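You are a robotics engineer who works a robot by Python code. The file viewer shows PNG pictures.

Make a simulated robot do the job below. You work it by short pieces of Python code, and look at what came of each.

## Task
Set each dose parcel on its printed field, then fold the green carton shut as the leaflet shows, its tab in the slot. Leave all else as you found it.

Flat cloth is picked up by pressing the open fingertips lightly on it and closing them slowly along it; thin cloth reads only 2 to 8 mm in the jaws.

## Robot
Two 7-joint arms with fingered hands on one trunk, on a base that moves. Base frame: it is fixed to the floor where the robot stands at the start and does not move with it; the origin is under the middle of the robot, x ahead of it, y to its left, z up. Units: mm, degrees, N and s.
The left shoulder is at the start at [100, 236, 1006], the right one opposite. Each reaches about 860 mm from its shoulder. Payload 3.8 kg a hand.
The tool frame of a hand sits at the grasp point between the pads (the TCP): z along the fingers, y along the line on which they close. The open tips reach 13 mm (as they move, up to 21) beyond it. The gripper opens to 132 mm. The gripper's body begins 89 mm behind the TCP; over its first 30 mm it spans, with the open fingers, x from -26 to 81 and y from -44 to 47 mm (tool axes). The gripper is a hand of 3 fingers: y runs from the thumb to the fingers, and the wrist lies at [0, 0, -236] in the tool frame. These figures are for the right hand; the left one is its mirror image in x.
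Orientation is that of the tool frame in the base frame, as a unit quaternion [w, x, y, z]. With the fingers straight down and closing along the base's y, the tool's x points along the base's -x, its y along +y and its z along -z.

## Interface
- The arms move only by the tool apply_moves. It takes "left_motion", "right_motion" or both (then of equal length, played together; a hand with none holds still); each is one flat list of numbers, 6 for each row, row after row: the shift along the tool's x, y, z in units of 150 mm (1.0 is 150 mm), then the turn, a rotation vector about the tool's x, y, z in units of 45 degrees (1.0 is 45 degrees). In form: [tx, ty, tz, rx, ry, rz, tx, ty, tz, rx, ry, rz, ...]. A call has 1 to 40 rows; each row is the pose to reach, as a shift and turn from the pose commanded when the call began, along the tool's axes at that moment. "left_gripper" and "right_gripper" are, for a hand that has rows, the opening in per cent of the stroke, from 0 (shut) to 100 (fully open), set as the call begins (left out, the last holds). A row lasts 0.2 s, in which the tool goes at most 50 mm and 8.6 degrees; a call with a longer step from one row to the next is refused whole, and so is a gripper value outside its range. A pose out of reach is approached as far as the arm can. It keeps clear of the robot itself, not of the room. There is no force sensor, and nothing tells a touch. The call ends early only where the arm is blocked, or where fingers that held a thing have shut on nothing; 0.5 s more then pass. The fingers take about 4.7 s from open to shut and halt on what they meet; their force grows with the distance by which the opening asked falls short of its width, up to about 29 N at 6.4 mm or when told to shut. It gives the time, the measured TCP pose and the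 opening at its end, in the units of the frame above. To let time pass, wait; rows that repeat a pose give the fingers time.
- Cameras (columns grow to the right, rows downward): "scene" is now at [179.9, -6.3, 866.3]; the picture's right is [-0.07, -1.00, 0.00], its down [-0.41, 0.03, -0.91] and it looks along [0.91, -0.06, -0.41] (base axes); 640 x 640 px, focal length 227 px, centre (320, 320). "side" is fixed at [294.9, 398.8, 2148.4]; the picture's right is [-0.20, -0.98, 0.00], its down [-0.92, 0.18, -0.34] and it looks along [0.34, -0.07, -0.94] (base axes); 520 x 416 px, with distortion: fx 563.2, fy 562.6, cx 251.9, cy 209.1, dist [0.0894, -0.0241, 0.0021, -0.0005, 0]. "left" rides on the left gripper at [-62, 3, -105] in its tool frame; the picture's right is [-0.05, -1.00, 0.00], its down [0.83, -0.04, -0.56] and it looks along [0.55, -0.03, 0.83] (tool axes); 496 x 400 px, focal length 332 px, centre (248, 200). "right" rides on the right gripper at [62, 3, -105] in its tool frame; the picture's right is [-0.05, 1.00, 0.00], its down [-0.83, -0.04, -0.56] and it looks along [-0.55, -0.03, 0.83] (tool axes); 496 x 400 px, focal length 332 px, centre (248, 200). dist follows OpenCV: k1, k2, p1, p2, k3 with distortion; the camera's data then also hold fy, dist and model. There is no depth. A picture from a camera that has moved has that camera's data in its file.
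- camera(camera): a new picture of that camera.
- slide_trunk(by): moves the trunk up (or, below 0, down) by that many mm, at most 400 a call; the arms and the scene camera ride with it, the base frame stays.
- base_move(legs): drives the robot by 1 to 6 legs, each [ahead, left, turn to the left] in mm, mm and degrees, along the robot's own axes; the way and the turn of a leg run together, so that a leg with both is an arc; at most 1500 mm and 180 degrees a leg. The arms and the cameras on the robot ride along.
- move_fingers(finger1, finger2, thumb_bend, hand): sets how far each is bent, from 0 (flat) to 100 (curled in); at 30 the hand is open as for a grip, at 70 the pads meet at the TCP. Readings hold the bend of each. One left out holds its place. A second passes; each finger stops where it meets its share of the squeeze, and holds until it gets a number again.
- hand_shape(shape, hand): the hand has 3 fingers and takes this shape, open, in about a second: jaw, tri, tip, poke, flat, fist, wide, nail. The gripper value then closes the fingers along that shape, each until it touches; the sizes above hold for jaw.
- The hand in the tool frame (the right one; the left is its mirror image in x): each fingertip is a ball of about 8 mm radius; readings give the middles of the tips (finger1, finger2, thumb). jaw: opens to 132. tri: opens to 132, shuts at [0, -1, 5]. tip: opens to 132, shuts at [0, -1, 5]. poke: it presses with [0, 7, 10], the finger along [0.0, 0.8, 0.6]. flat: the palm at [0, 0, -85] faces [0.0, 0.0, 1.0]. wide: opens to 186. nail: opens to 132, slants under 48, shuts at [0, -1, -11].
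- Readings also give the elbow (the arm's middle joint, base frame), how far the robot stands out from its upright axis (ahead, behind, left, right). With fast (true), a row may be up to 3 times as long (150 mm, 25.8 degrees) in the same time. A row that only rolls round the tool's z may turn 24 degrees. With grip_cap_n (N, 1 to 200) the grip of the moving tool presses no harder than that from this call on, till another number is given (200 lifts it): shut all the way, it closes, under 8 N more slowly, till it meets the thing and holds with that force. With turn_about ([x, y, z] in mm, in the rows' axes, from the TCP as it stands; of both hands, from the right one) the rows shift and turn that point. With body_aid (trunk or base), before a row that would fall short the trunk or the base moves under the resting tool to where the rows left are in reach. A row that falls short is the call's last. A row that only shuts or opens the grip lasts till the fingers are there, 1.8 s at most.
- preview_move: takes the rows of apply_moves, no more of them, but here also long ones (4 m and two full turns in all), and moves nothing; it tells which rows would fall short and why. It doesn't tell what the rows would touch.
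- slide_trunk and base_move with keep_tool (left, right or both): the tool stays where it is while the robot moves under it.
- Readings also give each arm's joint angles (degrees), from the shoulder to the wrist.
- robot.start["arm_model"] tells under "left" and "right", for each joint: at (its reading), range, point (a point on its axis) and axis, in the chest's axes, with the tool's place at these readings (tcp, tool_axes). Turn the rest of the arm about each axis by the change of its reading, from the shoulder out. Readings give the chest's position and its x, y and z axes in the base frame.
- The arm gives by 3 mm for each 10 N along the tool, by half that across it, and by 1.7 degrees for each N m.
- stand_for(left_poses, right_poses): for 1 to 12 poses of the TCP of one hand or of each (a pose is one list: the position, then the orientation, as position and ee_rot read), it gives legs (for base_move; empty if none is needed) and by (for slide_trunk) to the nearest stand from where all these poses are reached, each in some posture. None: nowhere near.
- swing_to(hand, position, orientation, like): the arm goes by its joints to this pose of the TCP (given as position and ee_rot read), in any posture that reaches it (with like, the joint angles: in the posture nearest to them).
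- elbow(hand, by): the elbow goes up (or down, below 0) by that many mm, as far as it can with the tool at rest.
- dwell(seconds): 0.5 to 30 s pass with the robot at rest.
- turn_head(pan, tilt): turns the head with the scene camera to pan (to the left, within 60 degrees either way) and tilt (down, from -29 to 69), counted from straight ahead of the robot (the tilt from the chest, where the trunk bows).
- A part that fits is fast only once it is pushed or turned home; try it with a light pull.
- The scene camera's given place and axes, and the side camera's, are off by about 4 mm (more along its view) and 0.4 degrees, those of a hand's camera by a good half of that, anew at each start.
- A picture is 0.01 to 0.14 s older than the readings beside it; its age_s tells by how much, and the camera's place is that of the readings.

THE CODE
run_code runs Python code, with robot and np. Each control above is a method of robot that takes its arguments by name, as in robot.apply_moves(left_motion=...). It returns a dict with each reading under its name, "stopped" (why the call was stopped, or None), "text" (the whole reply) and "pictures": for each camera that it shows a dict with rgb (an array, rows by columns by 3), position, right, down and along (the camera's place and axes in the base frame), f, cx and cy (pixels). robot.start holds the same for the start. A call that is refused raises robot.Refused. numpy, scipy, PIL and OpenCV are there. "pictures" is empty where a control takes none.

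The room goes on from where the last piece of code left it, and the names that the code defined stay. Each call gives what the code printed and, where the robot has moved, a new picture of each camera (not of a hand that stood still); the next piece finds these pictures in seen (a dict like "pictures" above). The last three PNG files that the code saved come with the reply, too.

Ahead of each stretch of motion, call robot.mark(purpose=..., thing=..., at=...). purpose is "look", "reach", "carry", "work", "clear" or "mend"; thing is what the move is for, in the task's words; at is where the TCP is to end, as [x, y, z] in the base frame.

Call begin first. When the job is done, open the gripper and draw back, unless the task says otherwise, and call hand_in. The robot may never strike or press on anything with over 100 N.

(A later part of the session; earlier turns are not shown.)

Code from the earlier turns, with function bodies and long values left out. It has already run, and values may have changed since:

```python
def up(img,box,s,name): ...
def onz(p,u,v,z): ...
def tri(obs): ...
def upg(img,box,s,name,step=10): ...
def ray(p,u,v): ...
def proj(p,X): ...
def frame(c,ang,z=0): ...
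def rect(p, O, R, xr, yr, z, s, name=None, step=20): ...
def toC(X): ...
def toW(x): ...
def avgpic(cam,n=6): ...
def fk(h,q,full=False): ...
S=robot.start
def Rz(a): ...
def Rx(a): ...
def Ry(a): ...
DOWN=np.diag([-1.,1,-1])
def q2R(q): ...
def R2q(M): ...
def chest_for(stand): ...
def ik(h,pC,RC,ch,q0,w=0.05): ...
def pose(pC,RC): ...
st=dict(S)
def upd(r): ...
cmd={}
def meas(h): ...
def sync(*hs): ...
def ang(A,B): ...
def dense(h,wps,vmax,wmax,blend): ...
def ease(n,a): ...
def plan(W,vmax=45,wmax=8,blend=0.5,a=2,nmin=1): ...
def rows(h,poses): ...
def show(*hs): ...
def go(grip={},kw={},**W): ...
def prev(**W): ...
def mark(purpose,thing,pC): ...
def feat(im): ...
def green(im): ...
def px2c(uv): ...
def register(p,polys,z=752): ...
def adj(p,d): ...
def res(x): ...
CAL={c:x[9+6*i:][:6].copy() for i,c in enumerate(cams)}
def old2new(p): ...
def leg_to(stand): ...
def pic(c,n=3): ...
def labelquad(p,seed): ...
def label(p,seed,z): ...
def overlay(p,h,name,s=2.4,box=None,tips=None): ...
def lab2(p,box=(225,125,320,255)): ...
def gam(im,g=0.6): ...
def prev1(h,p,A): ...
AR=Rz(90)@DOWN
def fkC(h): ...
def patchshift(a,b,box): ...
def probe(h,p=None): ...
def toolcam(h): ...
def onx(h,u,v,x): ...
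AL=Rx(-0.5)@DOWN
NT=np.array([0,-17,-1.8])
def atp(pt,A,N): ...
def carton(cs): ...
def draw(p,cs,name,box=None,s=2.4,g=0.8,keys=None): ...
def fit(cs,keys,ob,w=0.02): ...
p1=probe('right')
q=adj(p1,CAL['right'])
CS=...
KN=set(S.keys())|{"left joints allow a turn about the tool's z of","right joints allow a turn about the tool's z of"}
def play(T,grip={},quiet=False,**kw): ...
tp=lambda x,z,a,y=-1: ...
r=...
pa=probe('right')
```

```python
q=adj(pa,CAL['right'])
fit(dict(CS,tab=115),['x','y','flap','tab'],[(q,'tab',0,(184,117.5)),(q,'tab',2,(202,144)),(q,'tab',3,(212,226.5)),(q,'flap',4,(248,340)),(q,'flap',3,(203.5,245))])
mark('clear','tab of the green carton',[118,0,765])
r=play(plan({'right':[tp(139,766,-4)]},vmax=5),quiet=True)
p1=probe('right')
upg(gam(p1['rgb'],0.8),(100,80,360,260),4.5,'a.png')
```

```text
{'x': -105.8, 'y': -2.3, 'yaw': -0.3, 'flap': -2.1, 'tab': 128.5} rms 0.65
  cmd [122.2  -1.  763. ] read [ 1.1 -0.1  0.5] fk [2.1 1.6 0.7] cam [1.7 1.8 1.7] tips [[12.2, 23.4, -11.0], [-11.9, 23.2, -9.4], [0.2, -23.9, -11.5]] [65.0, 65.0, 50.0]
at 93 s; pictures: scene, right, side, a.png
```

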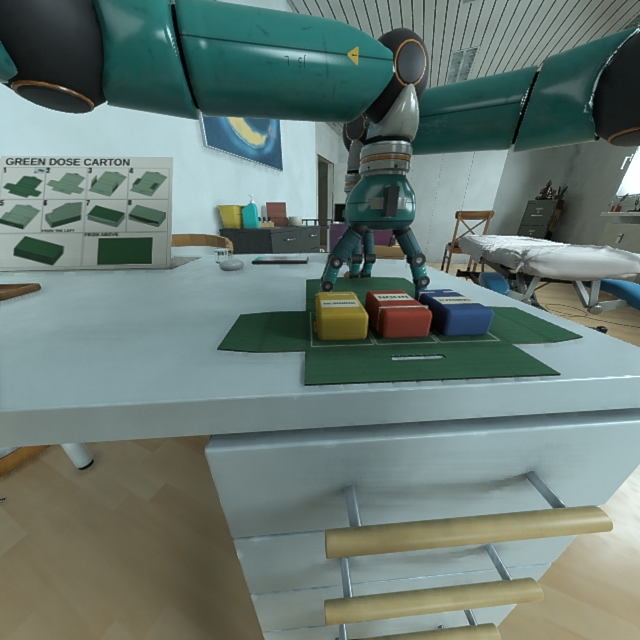

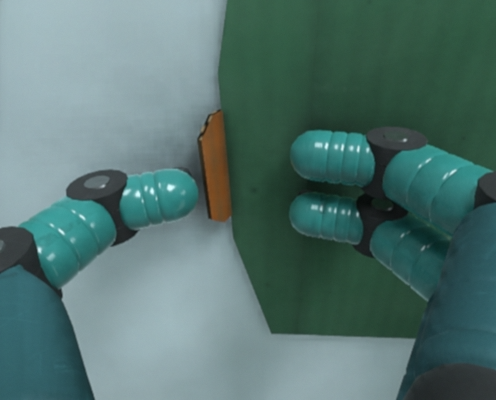

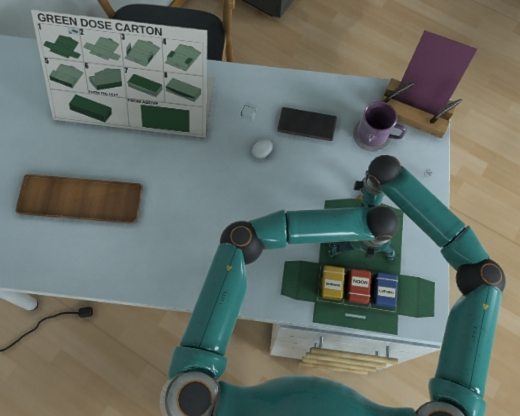

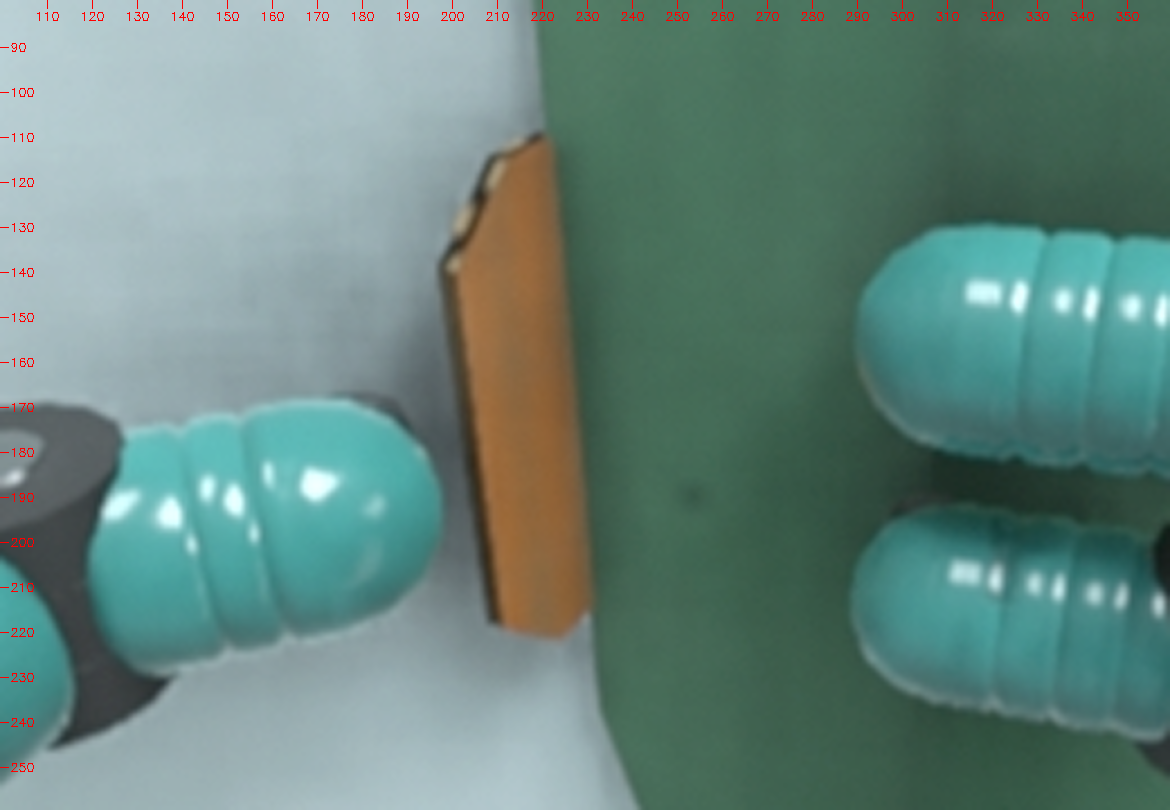

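```python
q=adj(p1,CAL['right'])
CS=fit(dict(CS,tab=65),['x','y','flap','tab'],[(q,'tab',0,(221.5,110)),(q,'tab',1,(212.5,115)),(q,'tab',2,(201.5,140)),(q,'tab',3,(211,218.5)),(q,'tab',4,(223.5,221)),(q,'tab',5,(231,215)),(q,'flap',4,(271,332))])
mark('work','tab of the green carton',[105,0,758])
r=play(plan({'right':[tp(134,764,-4),tp(126,763.5,-4),tp(121.5,762,-2),tp(120.5,758.8,0)]},vmax=4,wmax=4,blend=0.15),quiet=True)
pa=probe('right')
r=play(plan({'right':[tp(122,763,-2),tp(128,765,-4),tp(139,766,-4)]},vmax=5,blend=0.15),quiet=True)
p1=probe('right')
upg(gam(pa['rgb'],0.8),(100,80,360,260),4.5,'a.png')
upg(gam(p1['rgb'],0.8),(100,80,360,260),4.5,'b.png')
```

```text
{'x': -106.1, 'y': 0.8, 'yaw': -0.3, 'flap': -1.3, 'tab': 64.3} rms 0.87
  cmd [103.5  -1.  757. ] read [1.6 0.6 1.1] fk [1.6 1.1 0.9] cam [ 3.6 -0.6  1. ] tips [[12.2, 23.4, -11.0], [-11.9, 23.2, -9.4], [-0.2, -24.3, -12.6]] [65.0, 65.0, 50.0]
  cmd [122.2  -1.  763. ] read [ 0.4  1.  -0.3] fk [-0.2  0.7 -0.4] cam [ 0.3  0.6 -1.6] tips [[12.2, 23.4, -11.0], [-11.9, 23.2, -9.4], [-0.2, -25.3, -12.3]] [65.0, 65.0, 49.0]
at 97 s; pictures: scene, side, a.png, b.png
```

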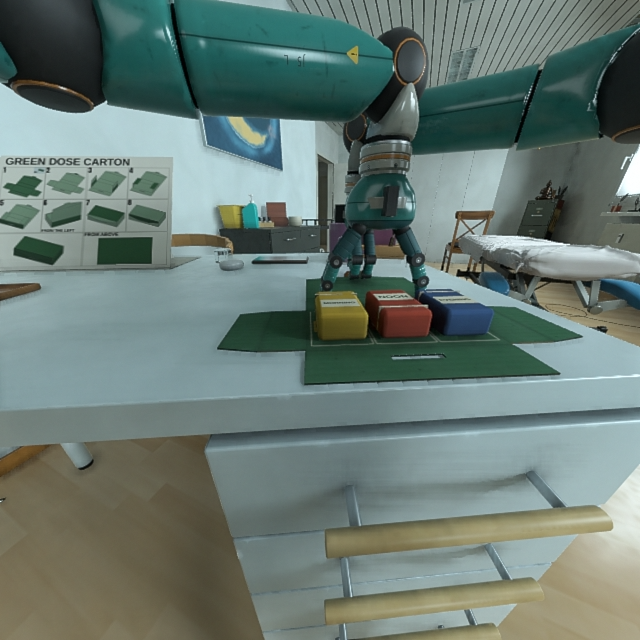

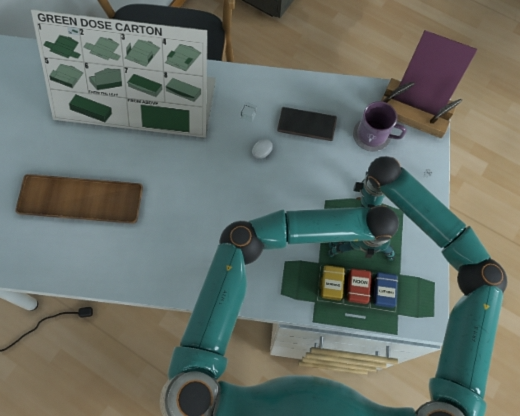

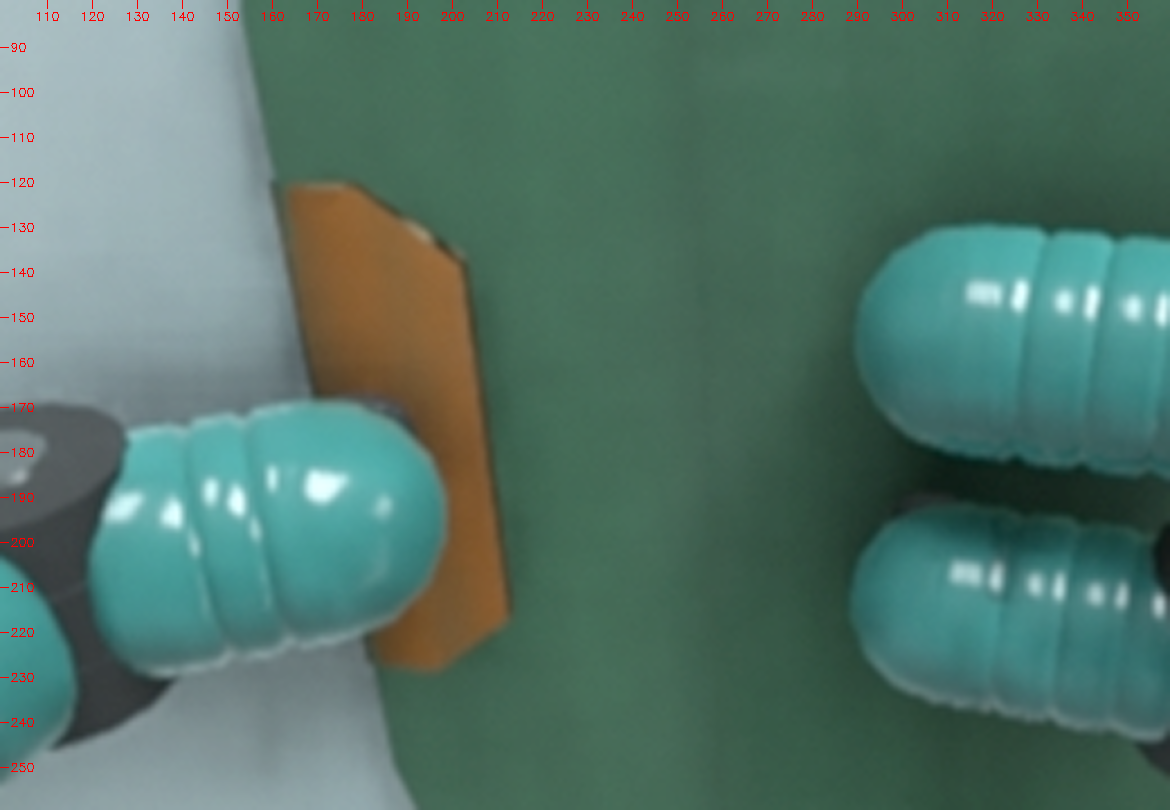

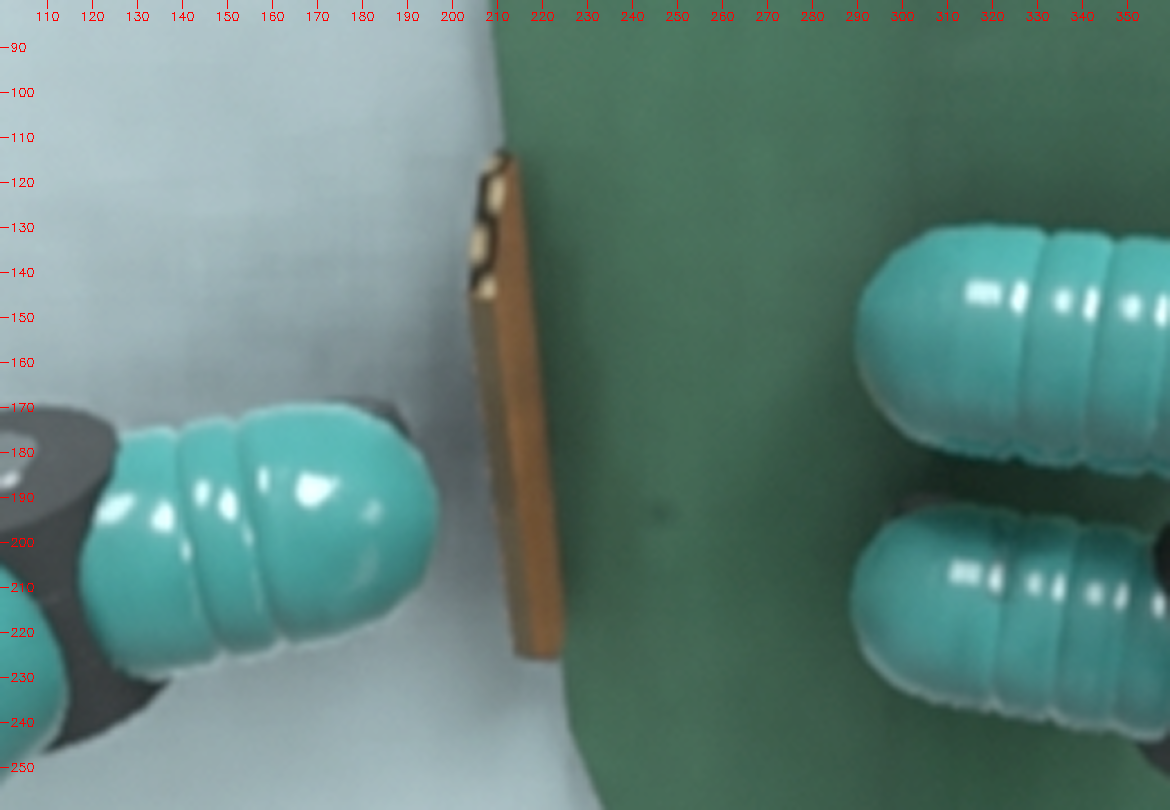

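```python
q=adj(p1,CAL['right'])
CS=fit(dict(CS,tab=90),['x','y','flap','tab'],[(q,'tab',0,(213.5,113)),(q,'tab',2,(209.5,145)),(q,'tab',3,(218.5,226)),(q,'flap',3,(226,241))])
def cat(*Ts):
    return {h:sum([T[h] for T in Ts],[]) for h in Ts[0]}
def pad(T,front=()):
    n=max(len(v) for v in T.values())
    return {h:([cmd[h]]*(n-len(v))+v if h in front else v+[v[-1]]*(n-len(v))) for h,v in T.items()}
NT=np.array([0,-18.5,-1.8])
ARS=Rx(4)@DOWN
print(ARS@NT)
Tr=plan({'right':[((122,-1,800),AR),((60,-150,805),Rz(45)@DOWN),atp((-27,-194,790),ARS,NT),atp((-27,-194,765),ARS,NT)]},vmax=35)
Tl=plan({'left':[((65,0,767.5),AL)]},vmax=14)
mark('reach','right side wall of the green carton',[-27,-175,760])
r=play(pad({**Tr,**Tl},front=('left',)))
p0=probe('right');q=adj(p0,CAL['right'])
CS.update(x=CS['x']+80,flap=0);draw(q,CS,'a.png')
```

```text
{'x': -104.5, 'y': -0.0, 'yaw': -0.3, 'flap': -4.0, 'tab': 94.8} rms 0.46
[  0.  -18.6   0.5]
right pos [ -24.9 -172.2  764. ] err [ 2.1  3.2 -0.5] ang 0.3 gap 30.5 q [90.6, 85.3, -56.6, 112.1, 93.7, -84.1, -40.1]
left pos [ 62.4   1.2 771.6] err [-2.6  1.2  4.1] ang 0.3 gap 131.8 q [122.6, 14.4, -73.3, 49.7, -92.4, 90.7, -29.0]
  cmd [ -27.  -175.4  764.5] read [ 2.1  3.2 -0.5] fk [1.6 2.3 1.4] cam [ 1.4  1.3 -1. ] tips [[11.9, 22.5, -9.8], [-11.9, 23.2, -9.4], [-0.2, -25.3, -12.3]] [65.0, 65.0, 49.0]
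at 101 s; pictures: scene, right, left, side, a.png
```

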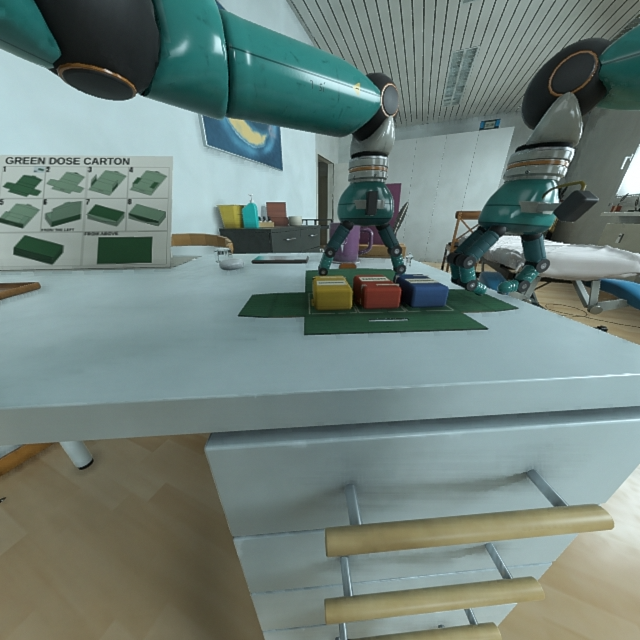

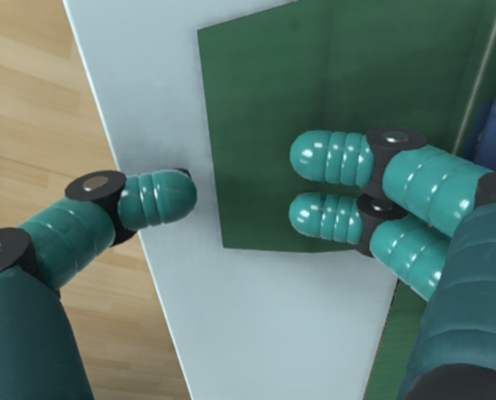

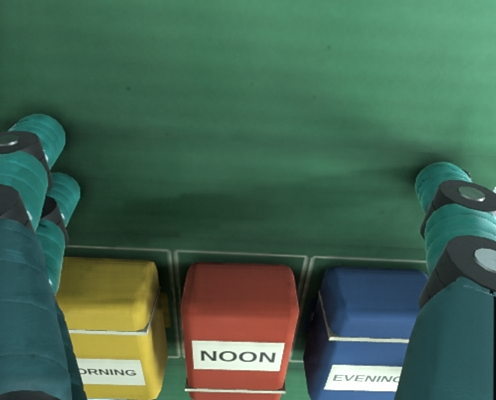

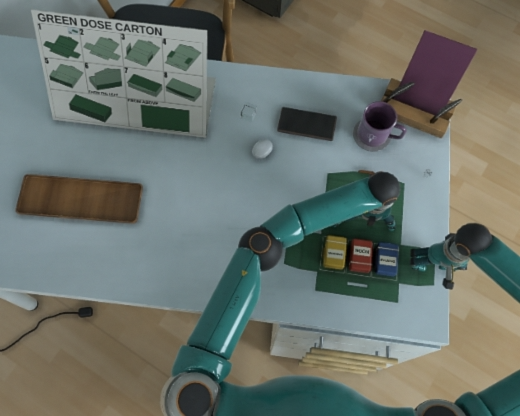

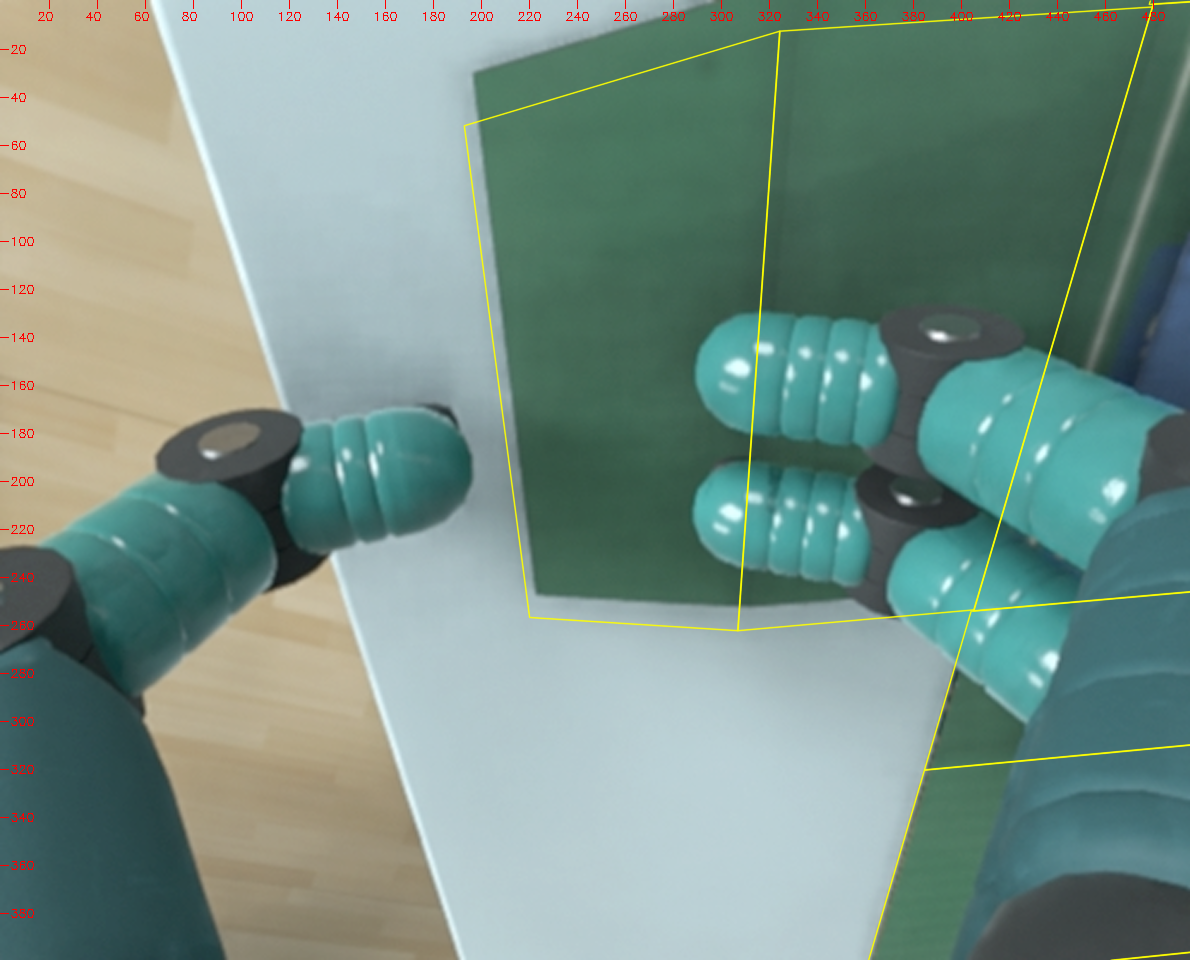

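```python
CS=fit(CS,['x','y','yaw'],[(q,'fr',1,(196.5,30)),(q,'fr',2,(223,247))])
mark('work','right side wall of the green carton',[-31,-150,800])
X0=-31.5
r=play(plan({'right':[atp((X0,-189,755.2),ARS,NT),atp((X0,-182.3,755.2),ARS,NT)]},vmax=4,blend=0.1),quiet=True)
pa=probe('right')
arc=[atp((X0,-99.8-rr*np.cos(np.radians(a)),756+rr*np.sin(np.radians(a))),ARS,NT) for a,rr in((4,82.5),(8,82.5),(13,82.3),(18,82),(24,81.7),(30,81.3),(36,81))]
r=play(plan({'right':arc},vmax=7,blend=0.1,a=3),quiet=True)
p1=probe('right')
upg(gam(pa['rgb'],0.8),(100,80,360,260),3.5,'a.png')
upg(gam(avgpic('scene')['rgb'],0.8),(400,220,540,330),8,'b.png')
```

```text
{'x': -30.1, 'y': 1.9, 'yaw': -0.3, 'flap': 0, 'tab': 94.8} rms 0.19
  cmd [ -31.5 -163.7  754.7] read [ 0.6 -2.6  1.6] fk [ 2.6 -1.   4.1] cam [ 1.4 -1.4  1.2] tips [[11.9, 23.4, -11.1], [-11.9, 23.2, -9.4], [-0.2, -25.3, -12.3]] [65.0, 66.0, 49.0]
  cmd [ -31.5 -146.7  803.1] read [ 2.6 -1.   0.7] fk [ 1.7  0.1 -1. ] cam [ 2.8 -0.7  0.8] tips [[11.9, 23.4, -11.1], [-11.9, 23.2, -9.4], [-0.2, -23.5, -13.3]] [65.0, 65.0, 50.0]
at 105 s; pictures: scene, right, side, a.png, b.png
```

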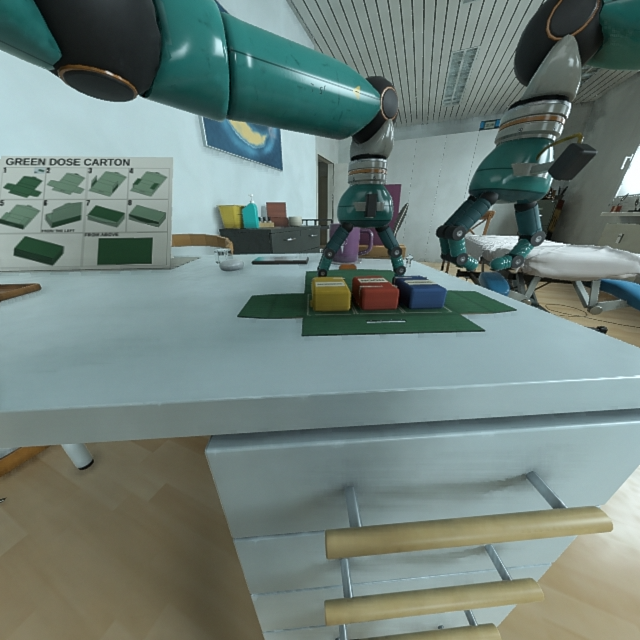

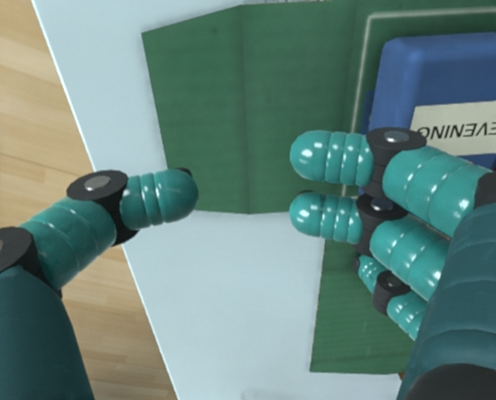

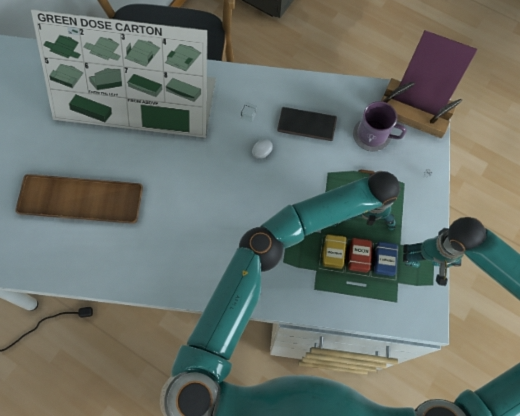

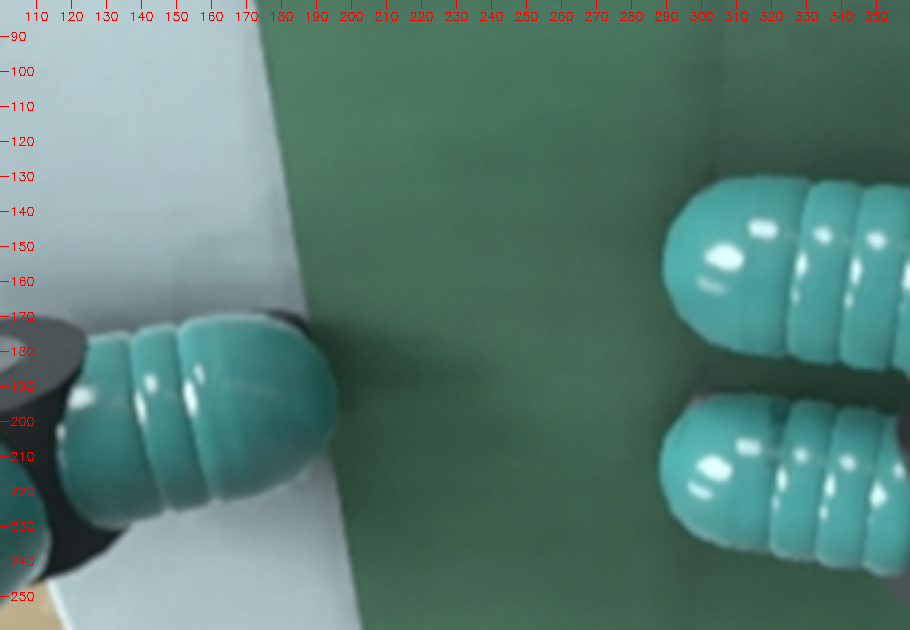

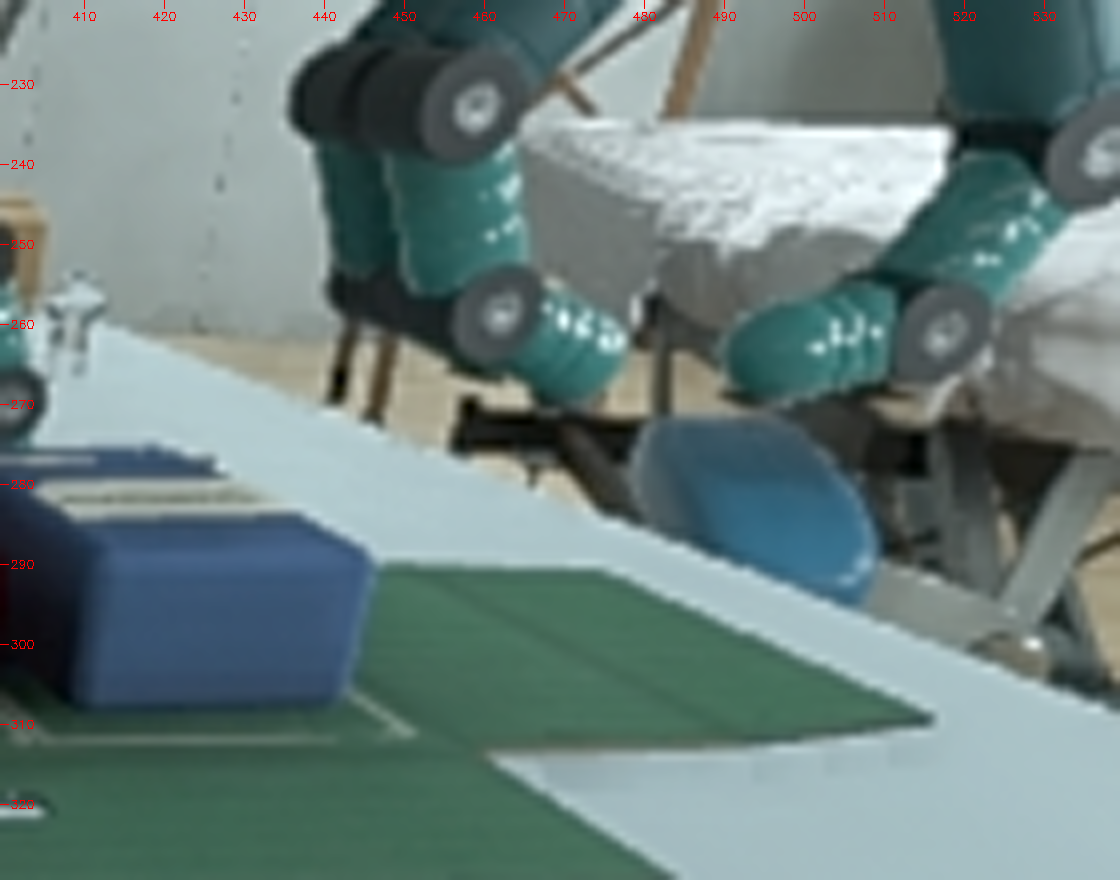

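```python
q=adj(p1,CAL['right']);sc=pic('scene')
CS=fit(CS,['x','y','yaw','wr','fr'],[(q,'fr',1,(142,32.5)),(q,'fr',0,(243,4)),(q,'fr',3,(249,213.5)),(q,'flap',1,(310,371)),(sc,'fr',1,(516,309)),(sc,'fr',2,(475,290.3)),(sc,'wr',0,(459.5,313))])
draw(q,CS,'a.png');draw(sc,CS,'b.png',box=(225,240,535,350),s=4.4)
```

```text
{'x': -26.7, 'y': 4.2, 'yaw': -1.2, 'flap': 0, 'tab': 94.8, 'wr': 0.3, 'fr': 1.2} rms 0.76
at 105 s; pictures: a.png, b.png
```

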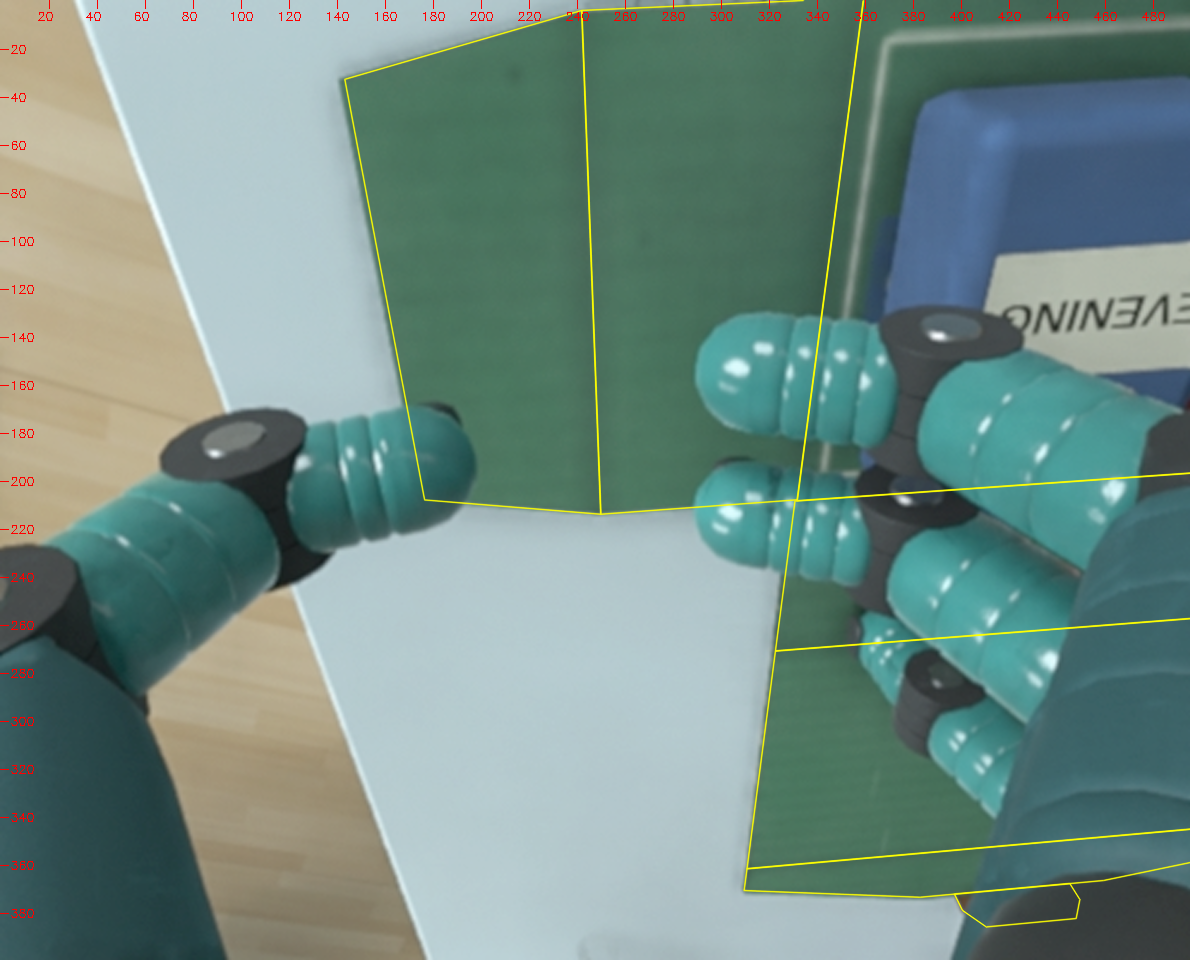

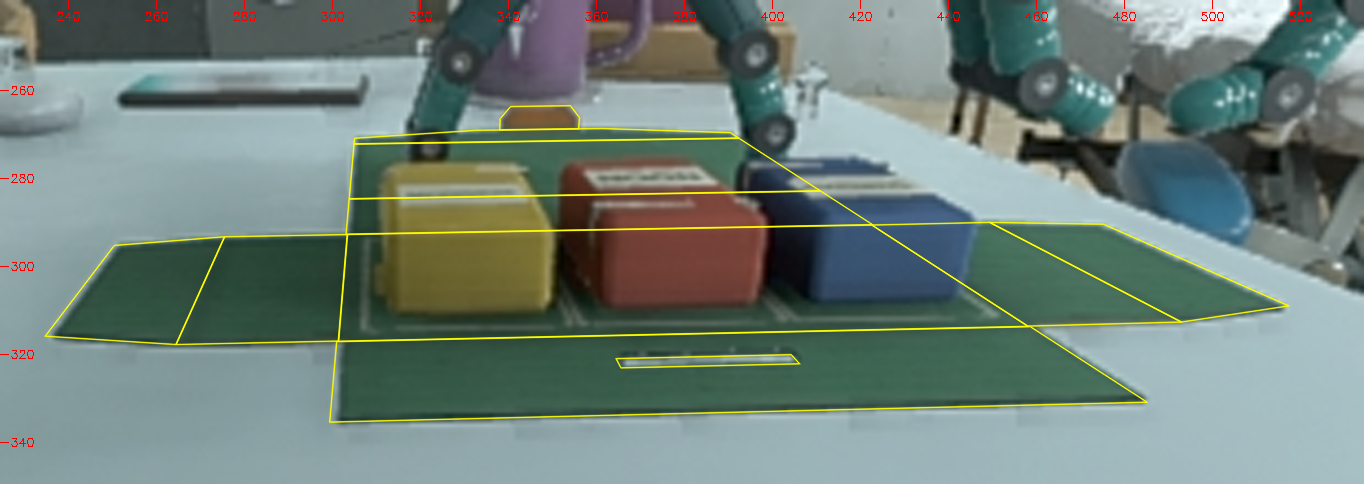

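```python
CS.update(wr=0,fr=0,x=-28,y=3.5)
NF=np.array([0,17.3,-1.0]);ALS=Rz(-1.2)@Rx(-4)@DOWN;ARS=Rz(-1.2)@Rx(4)@DOWN
mark('reach','side walls of the green carton',[-25,180,760])
r=go(left=[((65,0,790),AL)],vmax=20)
r=upd(robot.hand_shape(shape='nail',hand='left'))
XL,XR_=-24,-33.5
r=go(left=[((55,150,805),ALS),atp((XL,199,800),ALS,NF)],right=[atp((XR_,-192,790),ARS,NT)],grip={'left':23},vmax=17,kw=dict(grip_cap_n=12))
r=go(left=[atp((XL,199,761),ALS,NF)],right=[atp((XR_,-191,760),ARS,NT)],vmax=10)
l0=probe('left');p0=probe('right')
draw(adj(l0,CAL['left']),CS,'a.png');draw(adj(p0,CAL['right']),CS,'b.png')
```

```text
left pos [ 63.3   2.4 789.9] err [-1.7  2.4 -0.1] ang 0.2 gap 131.1 q [123.7, 15.0, -72.6, 49.8, -91.7, 91.6, -29.3]
left pos [-24.8 185.1 796.6] err [-0.5  3.4 -3.6] ang 0.2 gap 31.1 q [112.2, 55.5, -67.9, 106.5, -87.3, 89.7, -15.2]
right pos [ -32.3 -174.   789.4] err [ 0.8 -0.6 -0.1] ang 0.1 gap 29.9 q [92.5, 86.9, -55.0, 113.4, 96.4, -86.6, -38.4]
left pos [-24.8 182.3 760.4] err [-0.5  0.6 -0.8] ang 0.1 gap 31.1 q [108.8, 54.2, -69.8, 106.4, -91.2, 86.8, -15.2]
right pos [ -30.7 -172.   759.2] err [ 2.4  0.4 -0.3] ang 0.1 gap 29.9 q [89.4, 85.6, -56.3, 113.4, 93.2, -83.4, -38.3]
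  cmd [-24.4 181.7 761.2] read [-0.5  0.6 -0.8] fk [-1.4  0.7  0.6] cam [-0.2 -0.1 -0.2] tips [[-11.1, 23.3, -11.3], [12.3, 23.1, -10.3], [0.1, -24.2, -12.9]] [65.0, 65.0, 50.0]
  cmd [ -33.1 -172.4  759.5] read [ 2.4  0.4 -0.3] fk [1.8 0.5 0.7] cam [ 2.5 -1.6 -0.8] tips [[11.9, 23.4, -11.1], [-11.9, 23.2, -9.4], [-0.2, -23.5, -13.3]] [65.0, 65.0, 50.0]
at 112 s; pictures: scene, right, left, side, a.png, b.png
```

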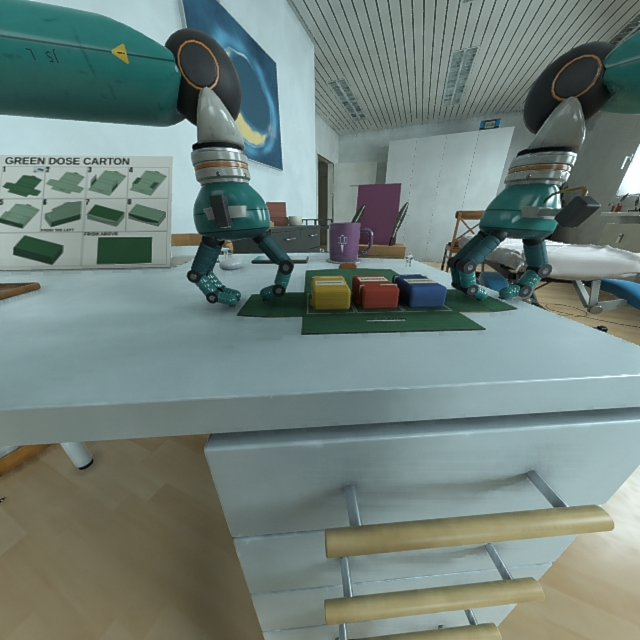

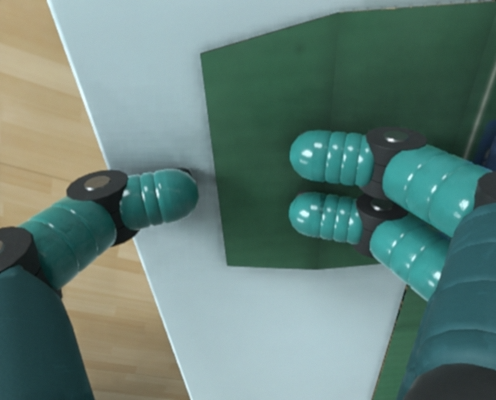

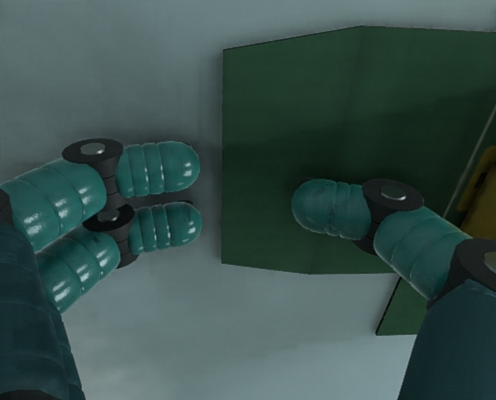

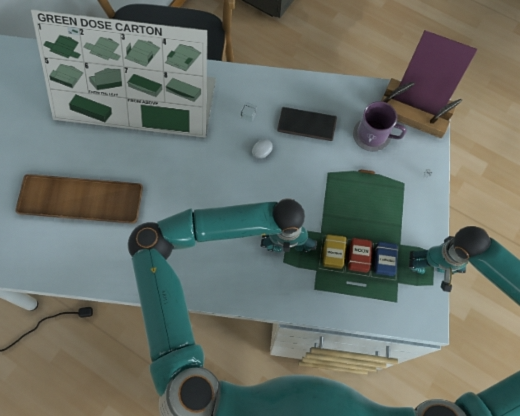

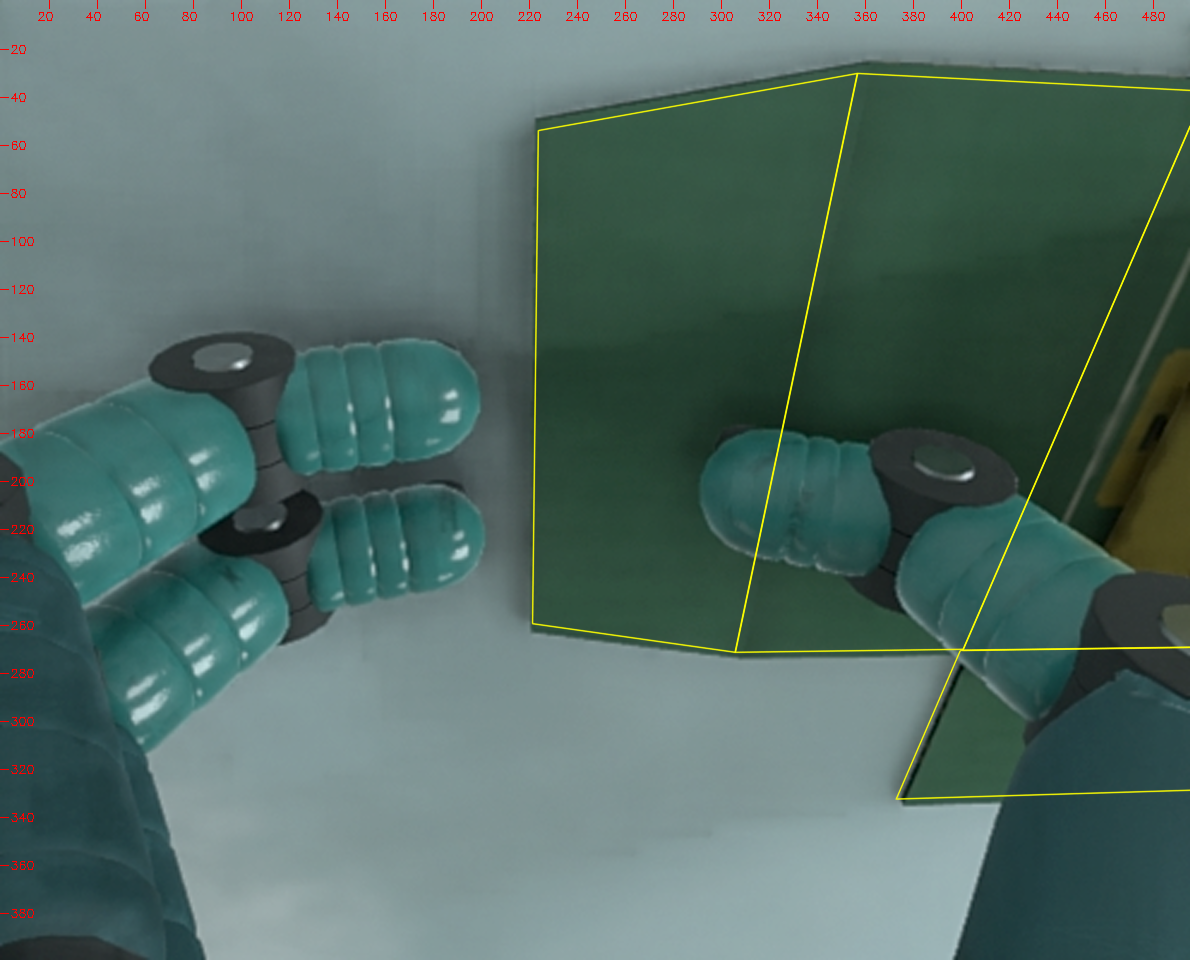

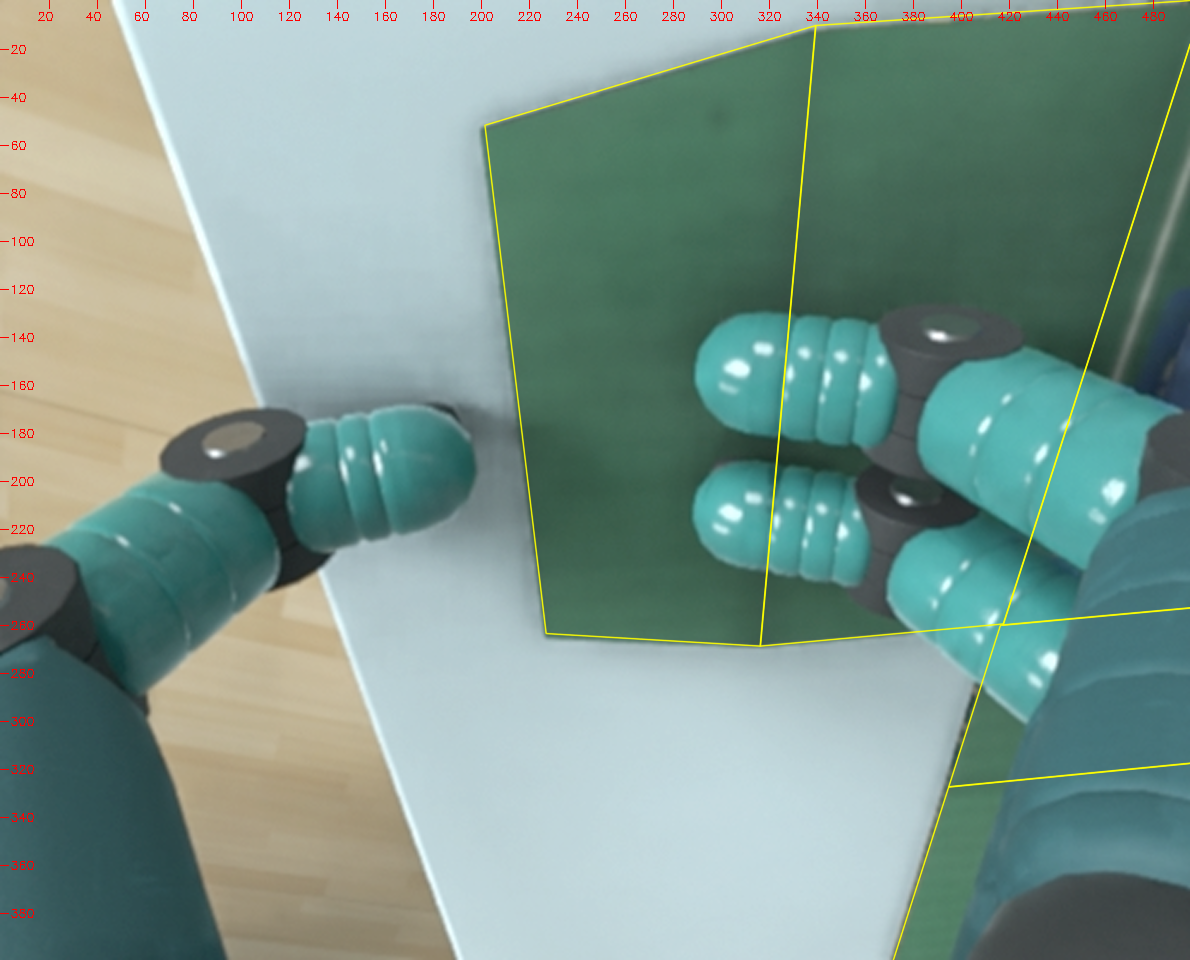

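```python
mark('work','side walls of the green carton',[-25,155,795])
Lp=lambda y,z,A=None:atp((XL,y,z),ALS if A is None else A,NF)
Rp=lambda y,z,A=None:atp((XR_,y,z),ARS if A is None else A,NT)
r=play(plan({'left':[Lp(193,755.7),Lp(185.7,755.7)],'right':[Rp(-186,756),Rp(-178.5,756)]},vmax=4,blend=0.1),quiet=True)
la=probe('left');pa=probe('right')
print(patchshift(l0,la,(110,145,190,195)),patchshift(p0,pa,(110,175,190,222)))
HL,HR=189.2-86,-182+86
def arcs(lst): return {'left':[Lp(HL+rr*np.cos(np.radians(a)),756.3+rr*np.sin(np.radians(a))) for a,rr in lst],'right':[Rp(HR-rr*np.cos(np.radians(a)),756.6+rr*np.sin(np.radians(a))) for a,rr in lst]}
r=play(plan(arcs([(4,82.4),(8,82.2),(12,82)]),vmax=5,blend=0.1),quiet=True)
l1=probe('left');p1=probe('right')
print(patchshift(l0,l1,(110,145,190,195)),patchshift(p0,p1,(110,175,190,222)))
upg(gam(avgpic('scene',2)['rgb'],0.8),(180,240,550,345),3.6,'b.png',step=20)
```

```text
cmd [-24.4 168.4 755.9] read [0.2 3.1 0.8] fk [-0.1  3.   1.7] cam [0.1 3.2 1.1] tips [[-12.2, 25.2, -11.8], [11.7, 24.7, -11.7], [0.1, -24.2, -12.9]] [65.0, 65.0, 50.0]
  cmd [ -33.1 -159.9  755.5] read [ 2.  -1.8  2.2] fk [ 1.9 -1.3  3.4] cam [ 2.5 -2.1  0.2] tips [[11.9, 23.4, -11.1], [-11.9, 23.2, -9.4], [-0.4, -26.8, -11.4]] [65.0, 65.0, 48.0]
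[-4.1  0.1] [-7.  0.]
  cmd [-24.4 166.1 773.6] read [-1.1  3.2 -1.3] fk [-0.3  4.   1. ] cam [ 0.7  4.1 -0.6] tips [[-12.0, 24.6, -9.8], [10.6, 23.1, -9.4], [0.1, -24.2, -12.9]] [65.0, 65.0, 50.0]
  cmd [ -33.1 -157.6  773.1] read [ 1.6 -4.8 -0.8] fk [ 0.8 -4.1  0.7] cam [ 1.1 -3.4 -1.8] tips [[11.9, 23.4, -11.1], [-11.9, 23.2, -9.4], [0.1, -25.2, -11.0]] [65.0, 65.0, 50.0]
[-1.6 -0.7] [-1.9 -0.7]
at 116 s; pictures: scene, right, left, side, b.png
```

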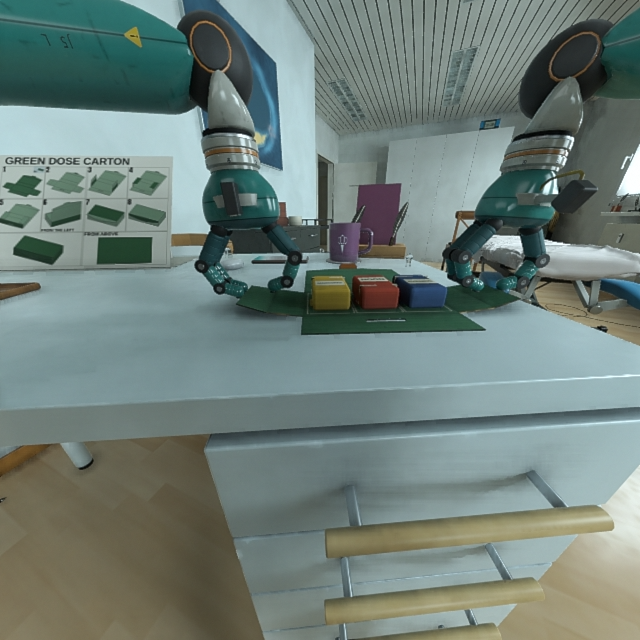

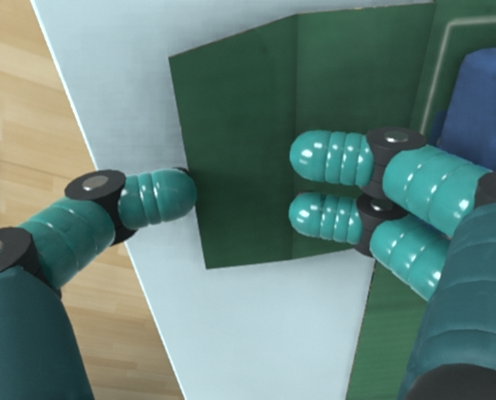

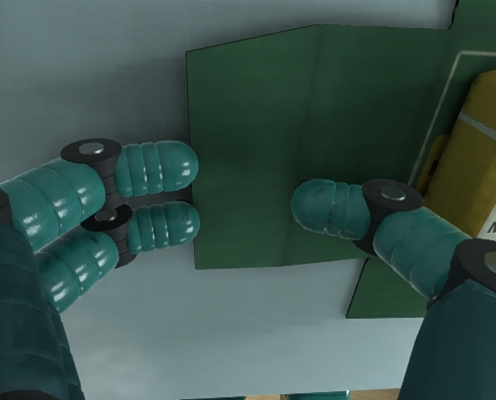

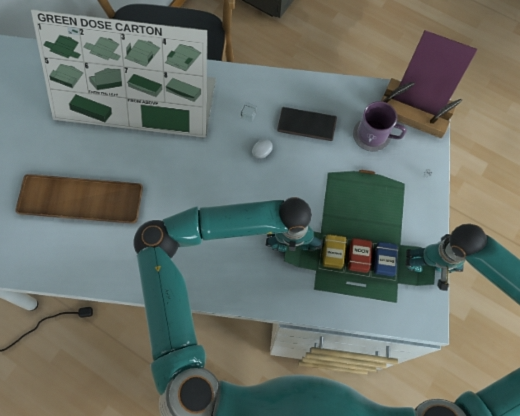

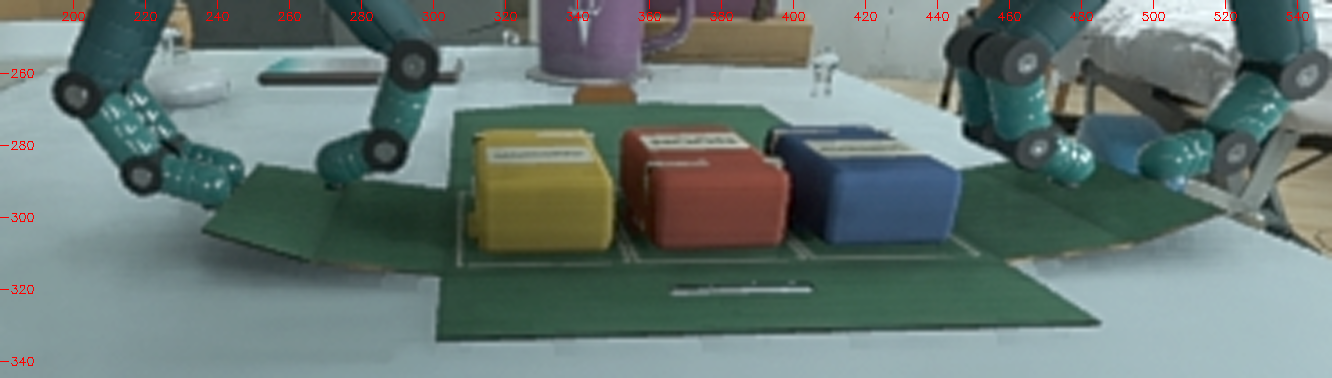

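```python
r=play(plan(arcs([(18,82),(24,82),(30,82),(36,82)]),vmax=7,blend=0.1),quiet=True)
l1=probe('left');p1=probe('right')
sc=pic('scene',2);upg(gam(sc['rgb'],0.8),(180,220,550,345),3.6,'b.png',step=20)
```

```text
cmd [-24.4 152.2 804.7] read [-0.4  1.3 -0.9] fk [-0.6  2.7  0. ] cam [-0.8  2.1 -1.9] tips [[-12.4, 22.4, -11.1], [12.4, 23.8, -10.7], [0.1, -24.2, -12.9]] [66.0, 66.0, 49.0]
  cmd [ -33.1 -143.8  804.3] read [1.7 0.4 0.6] fk [1.1 0.5 2.2] cam [ 3.  -0.2  0.7] tips [[11.9, 23.4, -11.1], [-11.9, 23.2, -9.4], [-0.1, -24.4, -12.1]] [65.0, 65.0, 50.0]
at 117 s; pictures: scene, right, left, side, b.png
```

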